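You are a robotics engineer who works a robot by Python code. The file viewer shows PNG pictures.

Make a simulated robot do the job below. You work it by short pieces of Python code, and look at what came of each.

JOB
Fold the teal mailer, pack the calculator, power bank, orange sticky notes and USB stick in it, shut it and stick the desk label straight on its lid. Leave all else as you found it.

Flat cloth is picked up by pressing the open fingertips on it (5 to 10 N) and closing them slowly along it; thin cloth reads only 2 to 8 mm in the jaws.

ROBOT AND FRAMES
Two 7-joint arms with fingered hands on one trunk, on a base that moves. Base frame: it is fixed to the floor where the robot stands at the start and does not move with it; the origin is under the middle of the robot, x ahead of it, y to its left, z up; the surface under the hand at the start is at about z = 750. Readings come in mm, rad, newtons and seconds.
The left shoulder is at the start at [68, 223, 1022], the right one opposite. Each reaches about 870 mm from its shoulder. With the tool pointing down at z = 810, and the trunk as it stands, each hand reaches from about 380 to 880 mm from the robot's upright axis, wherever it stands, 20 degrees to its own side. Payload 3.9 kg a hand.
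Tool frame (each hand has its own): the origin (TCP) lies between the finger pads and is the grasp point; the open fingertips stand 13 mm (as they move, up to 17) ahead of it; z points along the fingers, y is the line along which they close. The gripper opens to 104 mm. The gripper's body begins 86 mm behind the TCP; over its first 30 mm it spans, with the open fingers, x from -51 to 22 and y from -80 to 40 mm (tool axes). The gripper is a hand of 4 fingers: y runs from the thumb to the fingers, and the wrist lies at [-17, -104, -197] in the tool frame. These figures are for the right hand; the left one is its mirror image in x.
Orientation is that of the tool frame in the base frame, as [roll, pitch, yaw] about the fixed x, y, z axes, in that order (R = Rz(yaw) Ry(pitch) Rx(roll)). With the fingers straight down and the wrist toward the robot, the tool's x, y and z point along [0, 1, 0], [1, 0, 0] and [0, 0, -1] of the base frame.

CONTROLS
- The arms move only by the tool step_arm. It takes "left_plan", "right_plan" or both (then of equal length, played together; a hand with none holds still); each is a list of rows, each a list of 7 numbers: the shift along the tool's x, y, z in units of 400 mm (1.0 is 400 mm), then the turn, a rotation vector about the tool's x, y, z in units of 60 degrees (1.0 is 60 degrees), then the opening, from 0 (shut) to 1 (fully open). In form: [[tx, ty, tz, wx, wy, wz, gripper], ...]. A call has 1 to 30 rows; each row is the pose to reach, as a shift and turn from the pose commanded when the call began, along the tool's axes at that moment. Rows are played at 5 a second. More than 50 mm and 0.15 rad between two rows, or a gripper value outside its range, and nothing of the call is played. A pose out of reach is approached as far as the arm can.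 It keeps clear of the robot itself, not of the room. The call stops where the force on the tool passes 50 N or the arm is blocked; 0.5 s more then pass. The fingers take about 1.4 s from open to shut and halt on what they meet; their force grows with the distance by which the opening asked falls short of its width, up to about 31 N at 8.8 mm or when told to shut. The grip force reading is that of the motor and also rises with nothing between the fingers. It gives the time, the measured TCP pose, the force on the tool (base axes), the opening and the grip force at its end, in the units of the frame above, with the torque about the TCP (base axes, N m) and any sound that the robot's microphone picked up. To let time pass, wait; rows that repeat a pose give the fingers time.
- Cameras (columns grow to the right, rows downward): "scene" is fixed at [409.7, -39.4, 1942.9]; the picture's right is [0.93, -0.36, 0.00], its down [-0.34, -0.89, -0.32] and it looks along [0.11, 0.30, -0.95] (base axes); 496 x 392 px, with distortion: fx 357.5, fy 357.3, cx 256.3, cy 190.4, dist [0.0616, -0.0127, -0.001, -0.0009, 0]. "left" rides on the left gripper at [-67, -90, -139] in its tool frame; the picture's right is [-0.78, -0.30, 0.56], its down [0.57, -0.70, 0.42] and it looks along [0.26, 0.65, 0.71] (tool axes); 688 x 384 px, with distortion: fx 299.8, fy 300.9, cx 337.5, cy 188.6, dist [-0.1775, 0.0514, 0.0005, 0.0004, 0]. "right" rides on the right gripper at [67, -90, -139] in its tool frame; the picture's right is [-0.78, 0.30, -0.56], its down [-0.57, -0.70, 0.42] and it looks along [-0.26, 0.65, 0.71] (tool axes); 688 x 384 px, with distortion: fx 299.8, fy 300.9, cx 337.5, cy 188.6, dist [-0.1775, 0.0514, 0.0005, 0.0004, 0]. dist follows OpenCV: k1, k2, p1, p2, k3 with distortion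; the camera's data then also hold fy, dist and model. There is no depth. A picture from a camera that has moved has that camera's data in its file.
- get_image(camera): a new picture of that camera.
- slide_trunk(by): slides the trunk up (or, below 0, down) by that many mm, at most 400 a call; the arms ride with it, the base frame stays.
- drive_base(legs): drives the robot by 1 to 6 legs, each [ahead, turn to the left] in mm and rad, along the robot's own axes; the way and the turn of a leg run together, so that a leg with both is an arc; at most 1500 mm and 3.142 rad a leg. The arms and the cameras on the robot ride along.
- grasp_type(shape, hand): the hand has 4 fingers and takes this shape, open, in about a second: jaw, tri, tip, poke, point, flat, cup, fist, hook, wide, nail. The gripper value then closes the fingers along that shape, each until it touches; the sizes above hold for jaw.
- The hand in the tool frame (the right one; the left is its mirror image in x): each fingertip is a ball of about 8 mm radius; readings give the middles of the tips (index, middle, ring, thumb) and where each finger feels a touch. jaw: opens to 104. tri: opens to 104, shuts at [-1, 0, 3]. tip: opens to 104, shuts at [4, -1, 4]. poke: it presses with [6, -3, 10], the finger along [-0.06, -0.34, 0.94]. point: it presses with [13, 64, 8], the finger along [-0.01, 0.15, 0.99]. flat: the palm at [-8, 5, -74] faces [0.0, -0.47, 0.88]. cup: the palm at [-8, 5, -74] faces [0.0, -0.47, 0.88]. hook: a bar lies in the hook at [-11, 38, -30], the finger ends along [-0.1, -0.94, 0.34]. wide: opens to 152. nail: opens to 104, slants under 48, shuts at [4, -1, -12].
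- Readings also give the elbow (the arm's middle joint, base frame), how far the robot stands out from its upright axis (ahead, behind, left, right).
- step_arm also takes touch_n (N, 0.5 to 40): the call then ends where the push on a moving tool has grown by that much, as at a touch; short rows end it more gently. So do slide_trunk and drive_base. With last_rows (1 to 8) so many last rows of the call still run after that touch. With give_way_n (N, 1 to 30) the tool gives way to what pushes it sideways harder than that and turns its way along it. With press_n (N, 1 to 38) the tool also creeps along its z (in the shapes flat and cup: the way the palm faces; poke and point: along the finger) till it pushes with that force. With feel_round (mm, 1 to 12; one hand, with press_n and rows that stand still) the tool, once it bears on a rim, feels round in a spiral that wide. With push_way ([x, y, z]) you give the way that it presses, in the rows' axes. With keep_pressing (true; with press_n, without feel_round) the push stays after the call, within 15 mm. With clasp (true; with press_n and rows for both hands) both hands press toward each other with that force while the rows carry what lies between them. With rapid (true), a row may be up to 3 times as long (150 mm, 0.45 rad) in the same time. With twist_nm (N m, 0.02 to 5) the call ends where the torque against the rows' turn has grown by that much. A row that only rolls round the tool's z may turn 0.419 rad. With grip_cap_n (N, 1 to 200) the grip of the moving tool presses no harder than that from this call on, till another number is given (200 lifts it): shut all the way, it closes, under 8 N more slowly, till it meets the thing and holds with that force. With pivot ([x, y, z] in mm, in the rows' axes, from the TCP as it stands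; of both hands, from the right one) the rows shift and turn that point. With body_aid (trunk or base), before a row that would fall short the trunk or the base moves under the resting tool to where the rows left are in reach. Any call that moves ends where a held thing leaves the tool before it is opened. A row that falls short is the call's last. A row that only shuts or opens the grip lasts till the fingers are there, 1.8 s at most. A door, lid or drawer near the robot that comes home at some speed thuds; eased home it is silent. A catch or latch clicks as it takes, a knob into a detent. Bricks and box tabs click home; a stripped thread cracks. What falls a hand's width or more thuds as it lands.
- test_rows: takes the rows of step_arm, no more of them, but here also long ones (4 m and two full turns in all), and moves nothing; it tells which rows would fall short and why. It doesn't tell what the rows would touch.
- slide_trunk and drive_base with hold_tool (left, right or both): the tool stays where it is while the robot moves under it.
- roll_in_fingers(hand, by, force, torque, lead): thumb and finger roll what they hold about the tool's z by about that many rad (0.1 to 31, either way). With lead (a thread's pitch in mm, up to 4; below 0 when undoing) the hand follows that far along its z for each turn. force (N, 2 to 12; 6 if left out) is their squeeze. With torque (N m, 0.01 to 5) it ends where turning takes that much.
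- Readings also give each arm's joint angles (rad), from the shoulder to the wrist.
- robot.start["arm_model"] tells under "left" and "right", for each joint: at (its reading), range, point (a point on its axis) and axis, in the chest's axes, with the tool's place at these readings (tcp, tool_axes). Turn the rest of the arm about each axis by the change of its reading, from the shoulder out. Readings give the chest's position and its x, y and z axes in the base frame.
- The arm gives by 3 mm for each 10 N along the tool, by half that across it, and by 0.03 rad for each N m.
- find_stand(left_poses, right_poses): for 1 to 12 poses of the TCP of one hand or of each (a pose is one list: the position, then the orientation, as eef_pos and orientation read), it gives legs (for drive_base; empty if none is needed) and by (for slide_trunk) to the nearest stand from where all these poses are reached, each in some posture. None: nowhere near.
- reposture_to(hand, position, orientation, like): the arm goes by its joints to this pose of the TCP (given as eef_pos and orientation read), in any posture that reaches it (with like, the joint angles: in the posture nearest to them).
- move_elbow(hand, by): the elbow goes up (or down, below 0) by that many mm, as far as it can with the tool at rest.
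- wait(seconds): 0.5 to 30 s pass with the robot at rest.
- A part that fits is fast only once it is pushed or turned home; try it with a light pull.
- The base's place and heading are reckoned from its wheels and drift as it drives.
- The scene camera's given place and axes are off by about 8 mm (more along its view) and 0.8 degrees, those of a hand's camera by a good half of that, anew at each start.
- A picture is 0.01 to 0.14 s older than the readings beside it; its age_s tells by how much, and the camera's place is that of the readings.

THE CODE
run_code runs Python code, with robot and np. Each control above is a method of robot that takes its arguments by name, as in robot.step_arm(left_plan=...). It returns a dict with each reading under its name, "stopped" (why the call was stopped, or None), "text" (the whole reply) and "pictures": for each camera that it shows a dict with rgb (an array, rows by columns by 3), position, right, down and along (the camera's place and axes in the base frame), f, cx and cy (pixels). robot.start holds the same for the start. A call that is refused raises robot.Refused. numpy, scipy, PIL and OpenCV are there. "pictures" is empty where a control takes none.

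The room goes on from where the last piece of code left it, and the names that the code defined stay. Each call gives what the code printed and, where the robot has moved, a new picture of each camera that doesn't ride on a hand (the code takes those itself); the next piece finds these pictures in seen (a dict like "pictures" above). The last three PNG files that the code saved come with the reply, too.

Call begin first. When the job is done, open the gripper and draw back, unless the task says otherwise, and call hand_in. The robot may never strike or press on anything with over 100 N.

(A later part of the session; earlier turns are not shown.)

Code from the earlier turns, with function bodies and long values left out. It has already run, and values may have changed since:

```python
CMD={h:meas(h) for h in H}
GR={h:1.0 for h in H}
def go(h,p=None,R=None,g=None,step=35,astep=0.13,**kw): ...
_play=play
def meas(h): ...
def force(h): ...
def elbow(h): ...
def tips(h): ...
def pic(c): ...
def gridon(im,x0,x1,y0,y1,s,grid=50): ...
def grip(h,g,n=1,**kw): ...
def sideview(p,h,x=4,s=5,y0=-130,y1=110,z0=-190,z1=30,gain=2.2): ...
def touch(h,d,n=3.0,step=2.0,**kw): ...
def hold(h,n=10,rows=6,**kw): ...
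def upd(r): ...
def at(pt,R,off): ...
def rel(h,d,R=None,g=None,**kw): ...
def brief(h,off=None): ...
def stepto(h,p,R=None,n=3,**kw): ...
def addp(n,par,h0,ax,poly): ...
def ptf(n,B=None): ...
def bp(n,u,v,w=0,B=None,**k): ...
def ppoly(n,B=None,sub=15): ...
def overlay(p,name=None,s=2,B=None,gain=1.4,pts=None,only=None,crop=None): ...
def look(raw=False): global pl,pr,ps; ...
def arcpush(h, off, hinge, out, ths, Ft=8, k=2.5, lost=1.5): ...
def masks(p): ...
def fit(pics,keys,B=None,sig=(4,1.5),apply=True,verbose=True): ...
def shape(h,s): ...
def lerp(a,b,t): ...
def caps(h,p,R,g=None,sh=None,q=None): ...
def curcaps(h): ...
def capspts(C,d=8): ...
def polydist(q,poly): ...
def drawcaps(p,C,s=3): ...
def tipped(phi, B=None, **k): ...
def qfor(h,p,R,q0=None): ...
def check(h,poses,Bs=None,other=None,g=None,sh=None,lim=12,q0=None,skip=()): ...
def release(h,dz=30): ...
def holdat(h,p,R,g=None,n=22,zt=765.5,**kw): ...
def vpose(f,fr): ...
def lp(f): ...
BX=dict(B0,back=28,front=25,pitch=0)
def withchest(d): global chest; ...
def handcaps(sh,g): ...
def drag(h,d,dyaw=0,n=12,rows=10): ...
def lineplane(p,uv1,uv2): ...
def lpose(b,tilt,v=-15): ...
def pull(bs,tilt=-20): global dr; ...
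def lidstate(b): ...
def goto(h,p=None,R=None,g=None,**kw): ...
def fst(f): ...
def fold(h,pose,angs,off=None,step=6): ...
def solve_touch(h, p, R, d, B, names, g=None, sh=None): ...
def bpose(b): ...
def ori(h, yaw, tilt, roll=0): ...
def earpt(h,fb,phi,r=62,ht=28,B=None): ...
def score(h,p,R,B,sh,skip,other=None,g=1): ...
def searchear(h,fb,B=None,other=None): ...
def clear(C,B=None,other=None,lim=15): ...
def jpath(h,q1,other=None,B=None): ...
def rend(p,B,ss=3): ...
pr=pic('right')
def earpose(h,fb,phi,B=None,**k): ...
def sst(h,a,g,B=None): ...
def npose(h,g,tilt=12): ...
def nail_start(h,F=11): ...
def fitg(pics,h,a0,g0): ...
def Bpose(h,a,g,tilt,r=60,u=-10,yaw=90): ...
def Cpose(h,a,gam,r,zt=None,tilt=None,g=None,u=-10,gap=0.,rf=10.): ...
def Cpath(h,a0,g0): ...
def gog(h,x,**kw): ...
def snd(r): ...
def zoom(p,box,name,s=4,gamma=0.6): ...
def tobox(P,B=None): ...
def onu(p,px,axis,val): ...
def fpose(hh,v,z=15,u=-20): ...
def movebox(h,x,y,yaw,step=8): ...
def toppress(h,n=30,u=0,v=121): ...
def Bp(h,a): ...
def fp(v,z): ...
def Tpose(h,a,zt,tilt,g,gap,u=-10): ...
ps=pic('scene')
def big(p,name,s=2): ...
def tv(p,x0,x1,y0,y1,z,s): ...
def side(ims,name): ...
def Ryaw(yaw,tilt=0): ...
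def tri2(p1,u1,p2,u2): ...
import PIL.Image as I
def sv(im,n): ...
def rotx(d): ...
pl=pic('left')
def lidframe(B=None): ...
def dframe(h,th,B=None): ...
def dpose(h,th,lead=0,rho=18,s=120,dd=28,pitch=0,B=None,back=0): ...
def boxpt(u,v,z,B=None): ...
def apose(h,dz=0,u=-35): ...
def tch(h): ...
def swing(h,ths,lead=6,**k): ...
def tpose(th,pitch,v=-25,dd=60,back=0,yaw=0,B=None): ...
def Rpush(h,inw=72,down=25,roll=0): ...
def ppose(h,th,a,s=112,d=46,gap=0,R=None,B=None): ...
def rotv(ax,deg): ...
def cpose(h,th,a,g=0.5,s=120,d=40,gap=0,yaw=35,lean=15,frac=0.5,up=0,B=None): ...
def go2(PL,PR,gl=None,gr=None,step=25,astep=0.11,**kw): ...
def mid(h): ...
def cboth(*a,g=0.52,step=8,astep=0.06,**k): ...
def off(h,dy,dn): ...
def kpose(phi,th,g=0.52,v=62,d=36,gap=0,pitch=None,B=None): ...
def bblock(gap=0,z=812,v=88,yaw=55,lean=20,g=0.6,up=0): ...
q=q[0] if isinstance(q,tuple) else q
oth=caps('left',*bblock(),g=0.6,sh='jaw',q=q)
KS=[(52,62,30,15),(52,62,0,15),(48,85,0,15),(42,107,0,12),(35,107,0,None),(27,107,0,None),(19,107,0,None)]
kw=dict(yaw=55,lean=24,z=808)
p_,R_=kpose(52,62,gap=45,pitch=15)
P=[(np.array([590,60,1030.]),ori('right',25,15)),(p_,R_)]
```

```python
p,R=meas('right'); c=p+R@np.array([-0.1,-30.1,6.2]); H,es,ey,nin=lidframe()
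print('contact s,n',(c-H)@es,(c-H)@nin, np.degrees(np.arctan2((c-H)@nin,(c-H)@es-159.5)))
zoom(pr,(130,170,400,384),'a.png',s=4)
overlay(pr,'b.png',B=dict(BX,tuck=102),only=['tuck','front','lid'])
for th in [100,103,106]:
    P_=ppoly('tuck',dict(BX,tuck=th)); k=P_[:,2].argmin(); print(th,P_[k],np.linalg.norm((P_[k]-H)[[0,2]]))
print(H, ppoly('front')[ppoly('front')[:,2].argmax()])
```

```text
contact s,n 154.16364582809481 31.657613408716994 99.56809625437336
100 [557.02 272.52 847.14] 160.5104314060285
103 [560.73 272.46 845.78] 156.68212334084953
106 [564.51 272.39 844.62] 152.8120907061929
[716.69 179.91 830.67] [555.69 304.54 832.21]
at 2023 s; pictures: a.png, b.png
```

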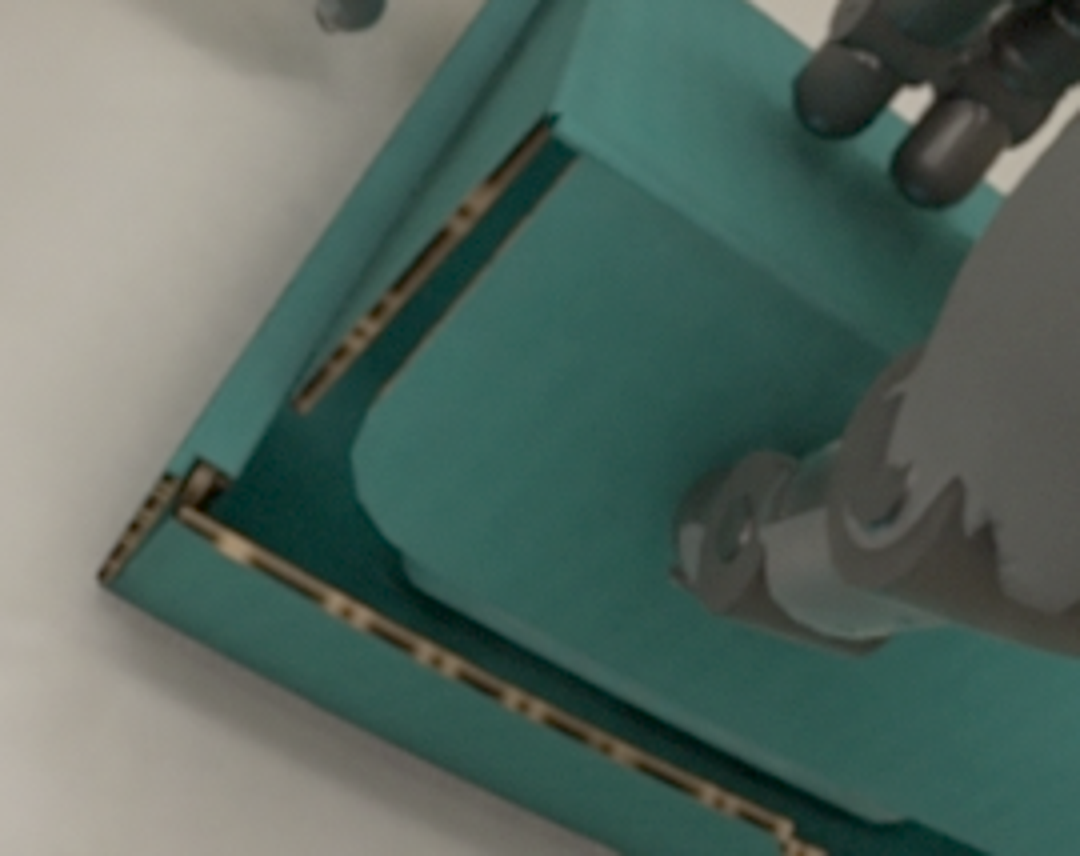

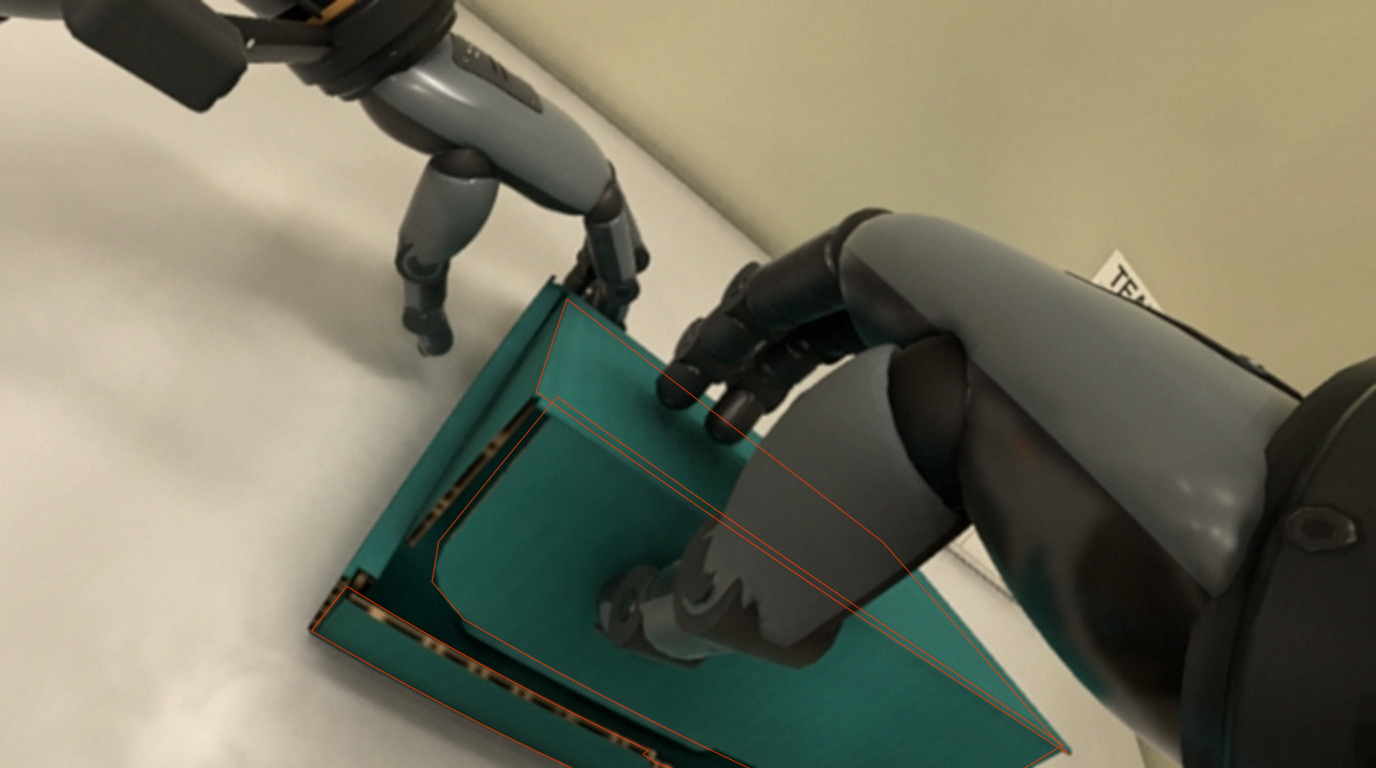

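```python
for a,b in [(32,112),(29,112),(26,112),(23,111),(20,110)]:
    go('right',*kpose(a,b),step=3,astep=0.06,ok=True); print('  ',a,b,tch('right'),force('left'))
BX.update(lid=180-20-BX['back'],tuck=104)
pr=pic('right'); pl=pic('left'); ps=pic('scene')
zoom(pr,(100,130,400,384),'a.png',s=4)
overlay(pr,'b.png',only=['tuck','front','lid'])
zoom(ps,(170,110,310,240),'c.png',s=7)
```

```text
Traceback (most recent call last):
  File "code3", line 45, in go
    return play({h:interp(a,b,nsteps(a,b,step,astep))},**kw)
  File "code8", line 11, in play
    r=_play(plans,**kw)
  File "code3", line 32, in play
    r=upd(robot.step_arm(**args,**kw))
  File "code24", line 5, in upd
    for h in H: S.pop(h+'_touch',None)
                      ~^~~~~~~~~
numpy._core._exceptions._UFuncNoLoopError: ufunc 'add' did not contain a loop with signature matching types (dtype('float64'), dtype('<U6')) -> None
at 2024 s; pictures: scene
```

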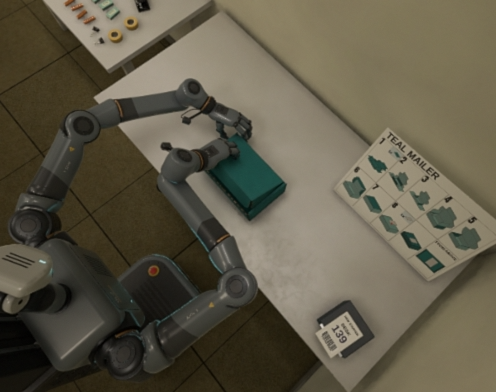

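```python
H=('left','right')
tgt=kpose(32,112)
print(CMD['right'][0],tgt[0])
upd(robot.wait(seconds=0.5))
print(meas('right')[0],force('right'),tch('right'))
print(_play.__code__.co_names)
```

```text
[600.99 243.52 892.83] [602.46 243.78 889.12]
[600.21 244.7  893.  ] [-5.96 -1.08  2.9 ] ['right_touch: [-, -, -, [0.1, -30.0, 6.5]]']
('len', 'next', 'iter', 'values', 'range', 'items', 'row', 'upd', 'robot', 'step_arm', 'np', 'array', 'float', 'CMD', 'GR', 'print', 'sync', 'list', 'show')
at 2024 s; pictures: scene
```

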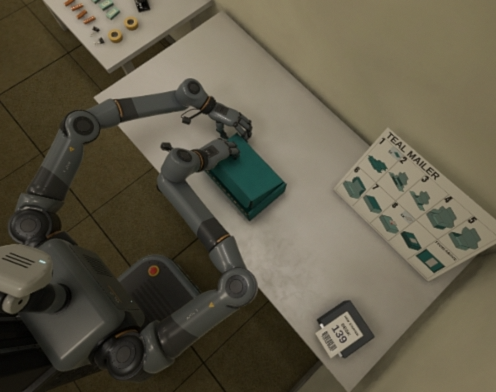

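```python
CMD['right']=(tgt[0].copy(),tgt[1].copy())
for a,b in [(29,113),(26,113),(23,112),(20,111)]:
    go('right',*kpose(a,b),step=3,astep=0.06,ok=True); print('  ',a,b,tch('right'),force('left'))
BX.update(lid=180-21-BX['back'],tuck=104)
pr=pic('right'); pl=pic('left'); ps=pic('scene')
zoom(pr,(100,130,400,384),'a.png',s=4)
overlay(pr,'b.png',only=['tuck','front','lid'])
zoom(ps,(170,110,310,240),'c.png',s=7)
```

```text
right t 2025.5 pos [599.1 244.1 885.7] err [-1.1  0.3  3. ] aerr 0.009 F [-5.5  1.1  1.9] w 53.3 gf 0.0 elb [ 381. -111. 1025.]
   29 113 ['right_touch: [-, -, -, [1.0, -28.4, 5.3]]'] [ 2.69  0.06 -0.5 ]
right t 2026.5 pos [596.9 245.4 877. ] err [-0.8  1.5  0.6] aerr 0.006 F [-3.7 -0.5  2.3] w 55.7 gf 0.0 elb [ 380. -114. 1019.]
   26 113 ['right_touch: [-, -, -, [0.5, -29.8, 5.2]]'] [2.15 0.05 0.7 ]
right t 2027.6 pos [594.  245.2 873.6] err [-0.9  1.3  3.3] aerr 0.004 F [-2.8 -0.1  1.6] w 53.2 gf 0.1 elb [ 382. -117. 1015.]
   23 112 ['right_touch: [[9.6, 30.1, 9.4], [-12.5, 35.0, 12.2], -, [-0.2, -29.7, 4.6]]'] [ 2.96  1.35 -0.6 ]
right t 2028.7 pos [592.1 245.2 867.1] err [-0.3  1.2  3.1] aerr 0.004 F [-3.1  0.8  1.4] w 55.8 gf 0.1 elb [ 380. -118. 1009.]
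   20 111 ['right_touch: [-, [-12.6, 34.2, 13.1], -, [-0.8, -29.7, 5.9]]'] [ 3.8  -0.68  0.9 ]
at 2029 s; pictures: scene, a.png, b.png, c.png
```

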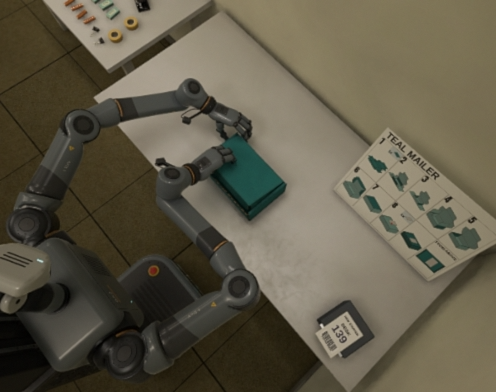

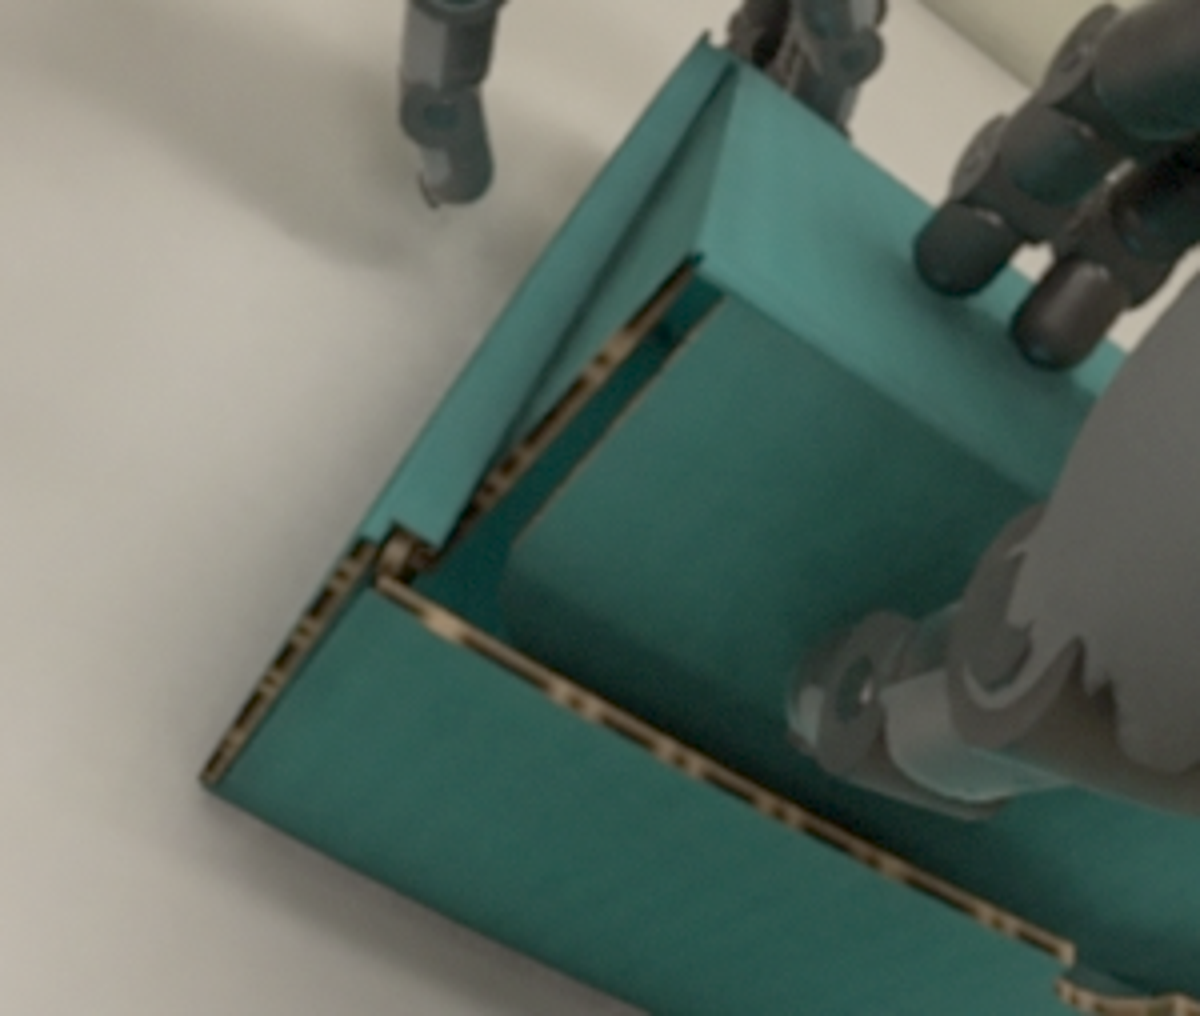

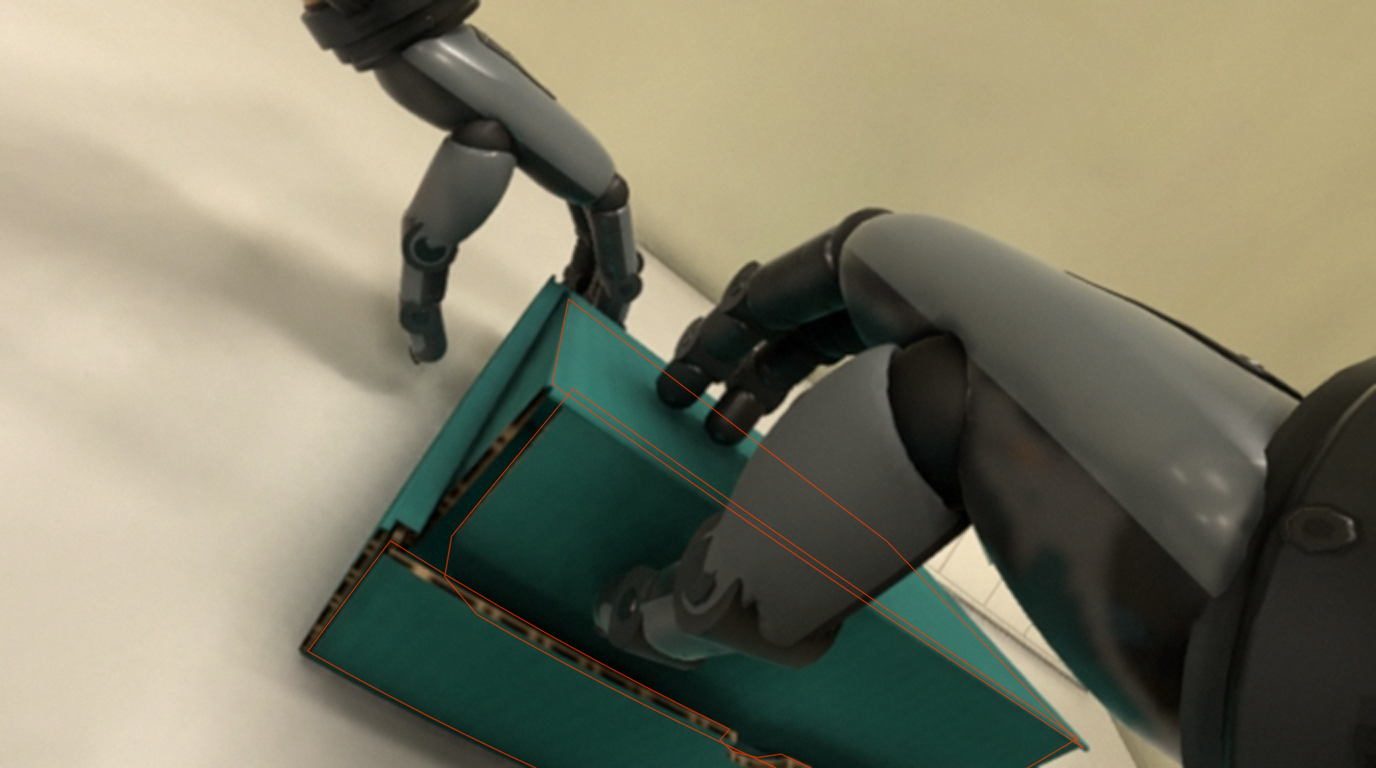

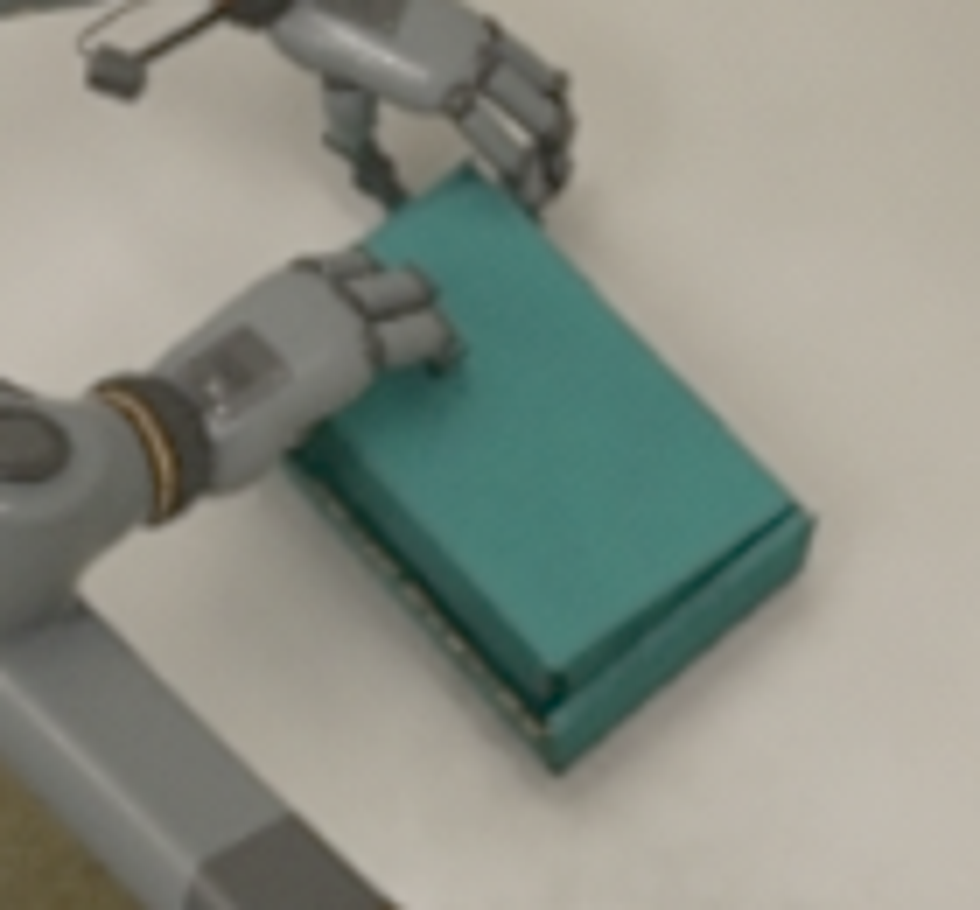

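```python
p,R=CMD['right']; g0=GR['right']; ftip=p+R@np.array([0,8+52*g0,3.]); print(ftip,np.degrees(np.arcsin(R[2,1])))
def fpose2(ft,pitch,g):
    R=ori('right',0,0); R=rotv(lidframe()[2],-pitch)@R
    return ft-R@np.array([0,8+52*g,3.]),R
print(np.degrees(np.arcsin(fpose2(ftip,10,0.6)[1][2,1])))
go('right',*fpose2(ftip,12,0.58),g=0.58,step=3,astep=0.05,ok=True); print(tch('right'))
go('right',*fpose2(ftip,3,0.8),g=0.8,step=4,astep=0.05,ok=True); print(tch('right'),tips('right'))
go('right',*fpose2(ftip+np.array([-4,0,-14]),3,0.8),g=0.8,step=3,ok=True); print(tch('right'))
pr=pic('right'); zoom(pr,(100,130,400,384),'a.png',s=4)
```

```text
[626.24 243.39 873.51] 20.652531215817824
10.0
right t 2029.9 pos [589.5 244.6 871. ] err [1.2 0.6 2.5] aerr 0.007 F [ 0.6 -0.7  1.9] w 58.3 gf 0.0 elb [ 383. -116. 1014.]
['right_touch: [-, [-12.2, 37.9, 13.4], -, -]']
right t 2031.1 pos [577.1 245.8 876. ] err [0.6 1.7 2.1] aerr 0.005 F [ 0.1 -0.1  0.5] w 82.1 gf 0.0 elb [ 382. -111. 1019.]
[] [[626.56 255.98 874.78]
 [627.06 233.27 875.44]
 [625.96 211.17 878.11]
 [525.82 246.87 869.84]]
right t 2032.5 pos [573.5 246.8 862.8] err [1.  2.6 2.9] aerr 0.011 F [0.8 0.5 3.2] w 81.7 gf 0.1 elb [ 381. -111. 1014.]
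['right_touch: [-, [-12.8, 50.5, 13.0], -, -]']
at 2032 s; pictures: scene, a.png
```

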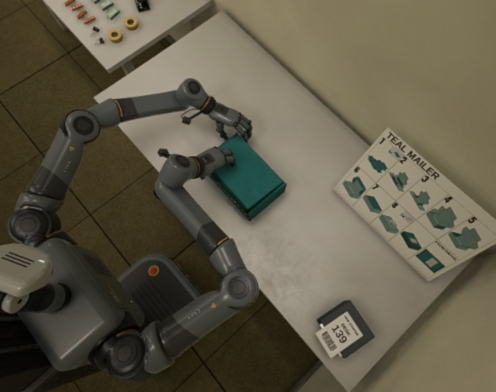

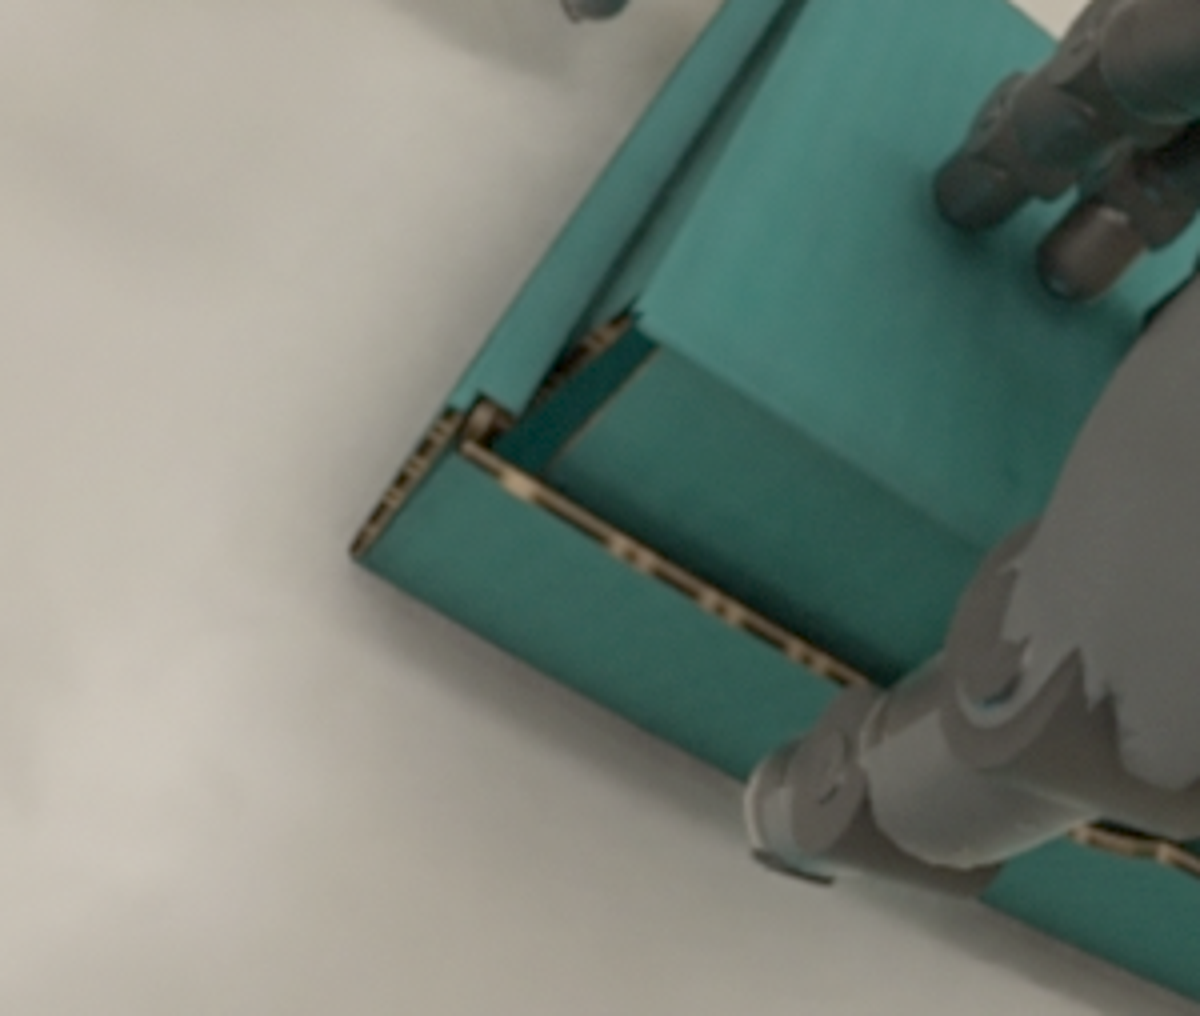

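```python
kw=dict(yaw=55,lean=24,z=808)
go('left',*bblock(18,v=100,**kw),step=6,ok=True)
go('left',*bblock(30,up=110,v=150,**kw),step=20,ok=True)
go('left',np.array([590,430,900.]),ori('left',70,30),step=25)
go('right',*fpose2(np.array([618,243,890.]),3,0.8),step=8,ok=True)
go('right',*fpose2(np.array([588,192,890.]),3,0.8),step=15,ok=True)
for z in [870,860,853,848,844]:
    go('right',*fpose2(np.array([586,192,z*1.]),3,0.8),step=3,ok=True); print('  ',z,tips('right')[1],tch('right'))
BX.update(lid=180-2-BX['back'],tuck=90)
pr=pic('right'); pl=pic('left'); big(pr,'a.png'); big(pl,'b.png')
```

```text
left t 2033.8 pos [732.2 313.5 799.4] err [-1.2 -2.3  3.2] aerr 0.003 F [ 0.3 -0.7  0. ] w 63.4 gf 0.1 elb [ 349.  505. 1014.]
left t 2035.5 pos [745.2 364.5 909.2] err [-0.9 -1.2  3. ] aerr 0.005 F [ 0.2 -0.3  0.3] w 63.4 gf 0.0 elb [ 353.  485. 1027.]
left t 2037.5 pos [588.8 429.6 901.1] err [-1.2 -0.4  1.1] aerr 0.004 F [ 0.4 -0.4 -0.3] w 63.4 gf 0.1 elb [ 202.  635. 1065.]
right t 2038.7 pos [569.  245.7 891.7] err [0.7 1.9 1.3] aerr 0.008 F [ 0.2 -0.3  0.6] w 81.3 gf 0.1 elb [ 383. -112. 1025.]
right t 2040.0 pos [538.5 195.8 893.5] err [0.2 3.  3.1] aerr 0.003 F [ 0.  -0.8 -0.6] w 81.4 gf 0.1 elb [ 370. -162. 1024.]
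right t 2041.7 pos [536.1 194.5 870.9] err [-0.3  1.7  0.5] aerr 0.005 F [ 0.1  0.3 -0.2] w 81.4 gf 0.1 elb [ 366. -168. 1015.]
   870 [585.92 183.31 870.58] []
right t 2043.0 pos [537.1 193.5 864.1] err [0.7 0.7 3.7] aerr 0.003 F [-0.6  0.1  1.5] w 82.0 gf 0.1 elb [ 367. -166. 1011.]
   860 [587.62 182.03 863.26] ['right_touch: [-, [-10.7, 51.2, 12.6], -, -]']
right t 2044.1 pos [537.3 193.6 856.3] err [1.  0.8 2.9] aerr 0.003 F [ 0.8 -0.4  1.9] w 80.9 gf 0.0 elb [ 369. -167. 1005.]
   853 [586.37 181.27 855.37] ['right_touch: [-, [-11.3, 49.6, 12.5], -, -]']
right t 2045.0 pos [538.  195.1 852.6] err [1.7 2.3 4.2] aerr 0.003 F [-1.1  0.6  2. ] w 82.3 gf 0.0 elb [ 368. -168.  999.]
   848 [587.31 183.32 850.89] ['right_touch: [-, [-10.8, 50.8, 13.7], -, -]']
right t 2045.8 pos [536.8 193.8 848. ] err [0.4 1.  3.6] aerr 0.003 F [-0.4 -0.3  2.2] w 81.8 gf 0.1 elb [ 366. -165. 1002.]
   844 [586.14 183.27 846.99] ['right_touch: [-, [-10.3, 51.6, 13.0], -, -]']
at 2046 s; pictures: scene, a.png, b.png
```

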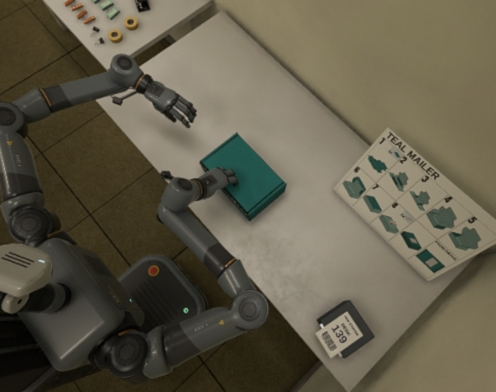

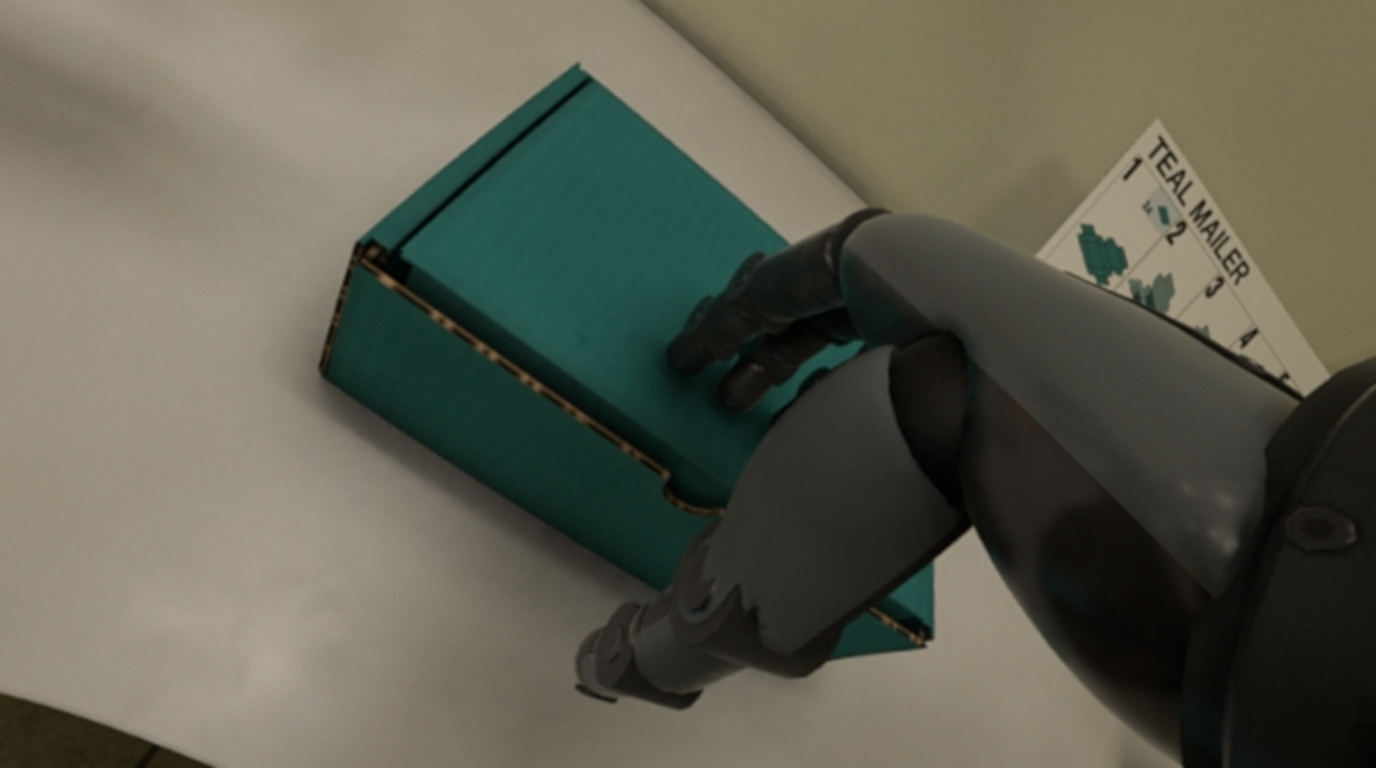

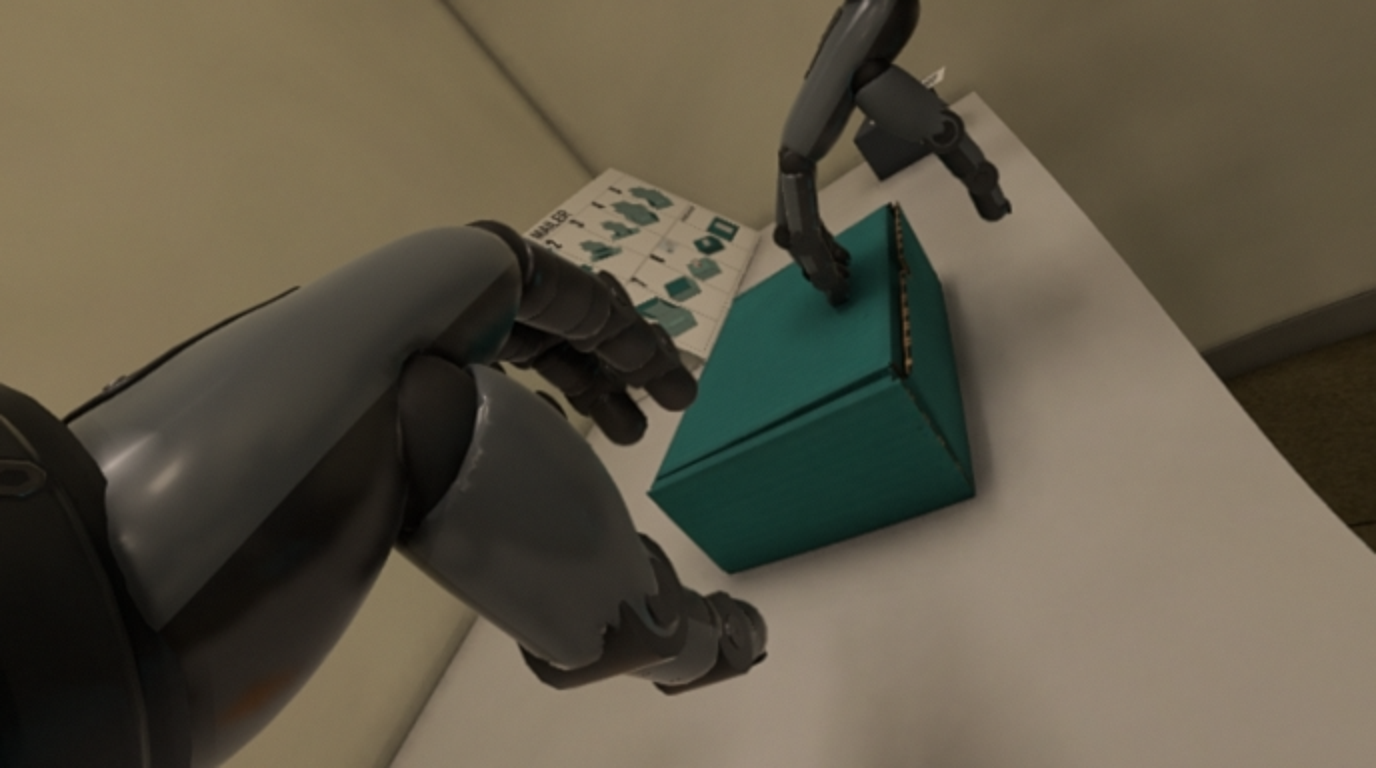

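```python
for z in [841,838,835,832,829]:
    go('right',*fpose2(np.array([586,192,z*1.]),3,0.8),step=1.5,ok=True)
    upd(robot.wait(seconds=0.5)); F=force('right'); print('  ',z,tips('right')[1],F,tch('right'))
    if F[2]>7: break
pr=pic('right'); pl=pic('left'); big(pr,'a.png'); big(pl,'b.png')
```

```text
right t 2046.5 pos [537.1 193.6 842.8] err [0.8 0.8 1.4] aerr 0.003 F [0.8 0.4 1.6] w 81.7 gf 0.0 elb [ 363. -168.  998.]
   841 [586.39 183.08 841.69] [ 0.84 -0.32  1.9 ] ['right_touch: [-, [-10.7, 51.1, 13.3], -, -]']
right t 2047.7 pos [536.6 193.3 840. ] err [0.3 0.5 1.6] aerr 0.003 F [-0.7 -0.1  1.7] w 81.7 gf 0.1 elb [ 368. -169.  997.]
   838 [585.98 181.04 838.4 ] [ 0.2  -0.61  1.5 ] ['right_touch: [-, [-10.4, 50.6, 12.6], -, -]']
right t 2049.1 pos [536.4 193.6 839.1] err [0.1 0.8 3.7] aerr 0.011 F [-0.9 -0.6  5.8] w 81.6 gf 0.0 elb [ 364. -168.  997.]
   835 [586.32 182.   837.6 ] [ 0.11 -0.57  5.3 ] ['right_touch: [-, [-10.8, 50.3, 12.2], -, -]']
right t 2050.4 pos [536.5 193.8 838.6] err [0.2 1.  6.2] aerr 0.019 F [-0.4 -0.8  7.7] w 81.6 gf 0.0 elb [ 366. -164.  995.]
   832 [586.46 182.06 837.57] [-0.26 -0.12  8.8 ] ['right_touch: [-, [-11.4, 50.5, 12.9], -, -]']
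at 2051 s; pictures: scene, a.png, b.png
```

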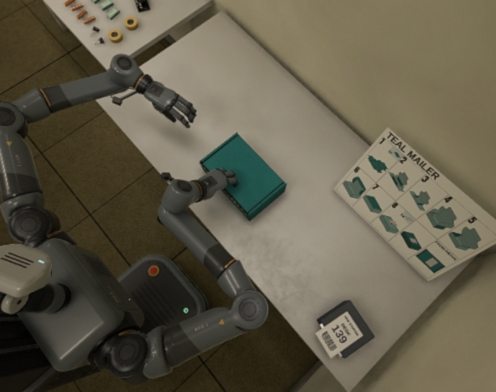

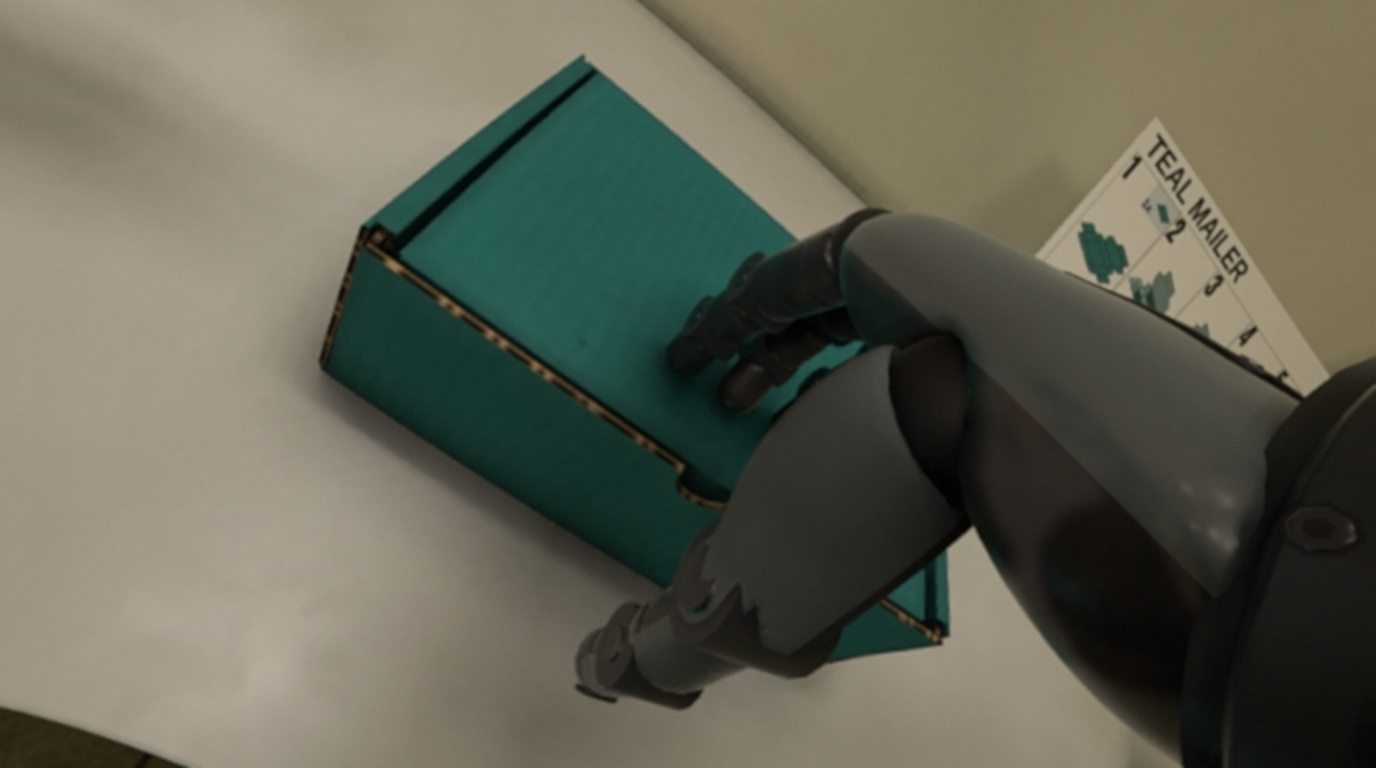

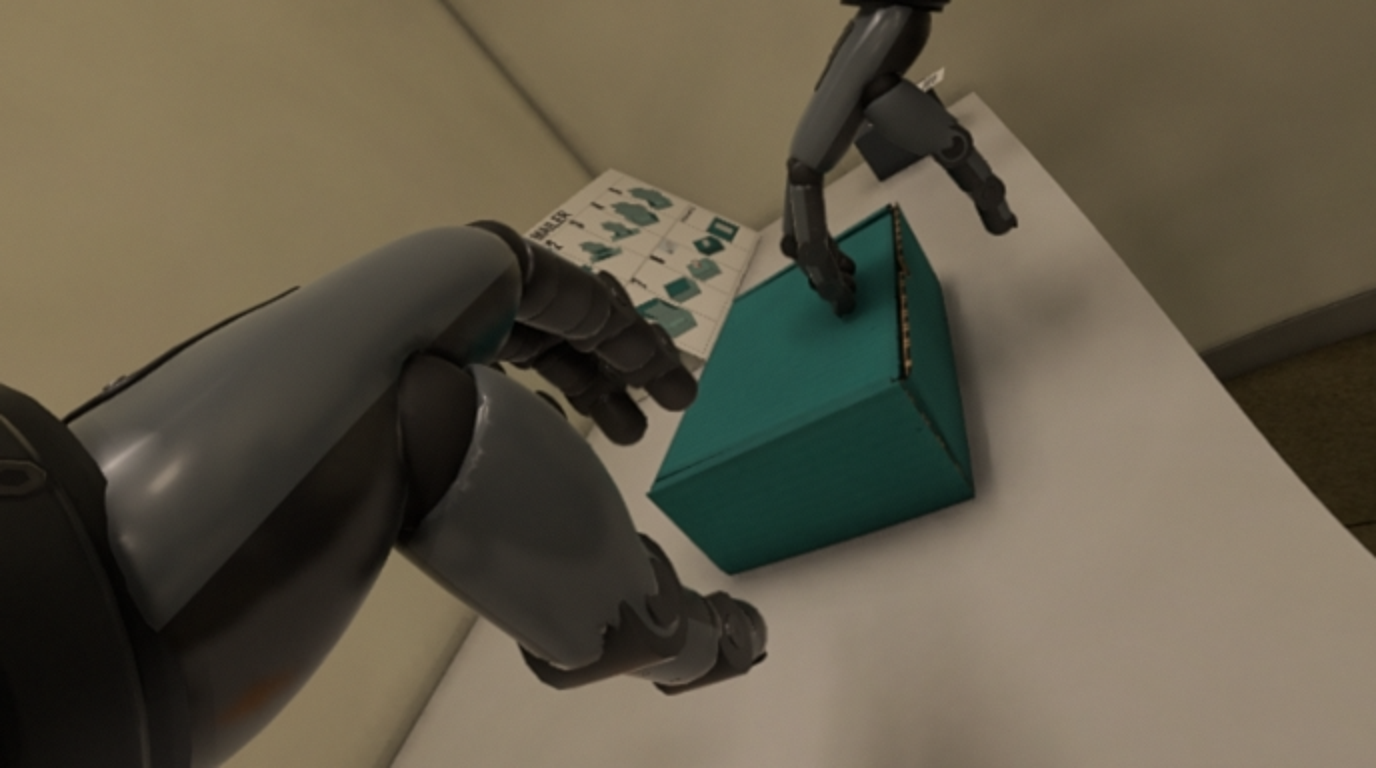

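```python
go('right',*fpose2(np.array([586,192,850.]),3,0.8),step=3,ok=True)
go('right',*fpose2(np.array([586,150,910.]),3,0.8),step=20,ok=True)
go('right',np.array([590,-70,905.]),ori('right',70,30),step=25)
print(elbow('right'))
pr1=pic('right'); pl1=pic('left')
upd(robot.wait(seconds=15))
BX.update(lid=180-BX['back'],tuck=90)
look(); fit([pl,pr,ps],['x','y','yaw','back','lid']); look()
side([I.fromarray(pl1['rgb']).crop((300,80,520,300)).resize((880,880),I.BICUBIC),I.fromarray(pl['rgb']).crop((300,80,520,300)).resize((880,880),I.BICUBIC)],'c.png')
```

```text
right t 2052.5 pos [537.4 193.7 850.8] err [1.  0.9 0.4] aerr 0.002 F [ 0.6 -0.1 -0.2] w 81.7 gf 0.1 elb [ 368. -168. 1008.]
right t 2053.7 pos [535.8 149.8 913. ] err [-0.5 -1.1  2.6] aerr 0.003 F [-0.  -0.4 -0.4] w 81.7 gf 0.0 elb [ 355. -201. 1029.]
right t 2056.2 pos [590.7 -68.9 907.4] err [0.7 1.1 2.4] aerr 0.005 F [ 0.7  0.8 -0.3] w 81.7 gf 0.2 elb [ 200. -334. 1007.]
[ 199.72 -333.89 1007.3 ]
{'x': np.float64(636.7), 'y': np.float64(181.0), 'yaw': np.float64(0.2), 'back': np.float64(91.0), 'lid': np.float64(89.8)} sens [2.5 2.  1.2 3.  0. ]
at 2071 s; pictures: scene, a.png, b.png, c.png
```

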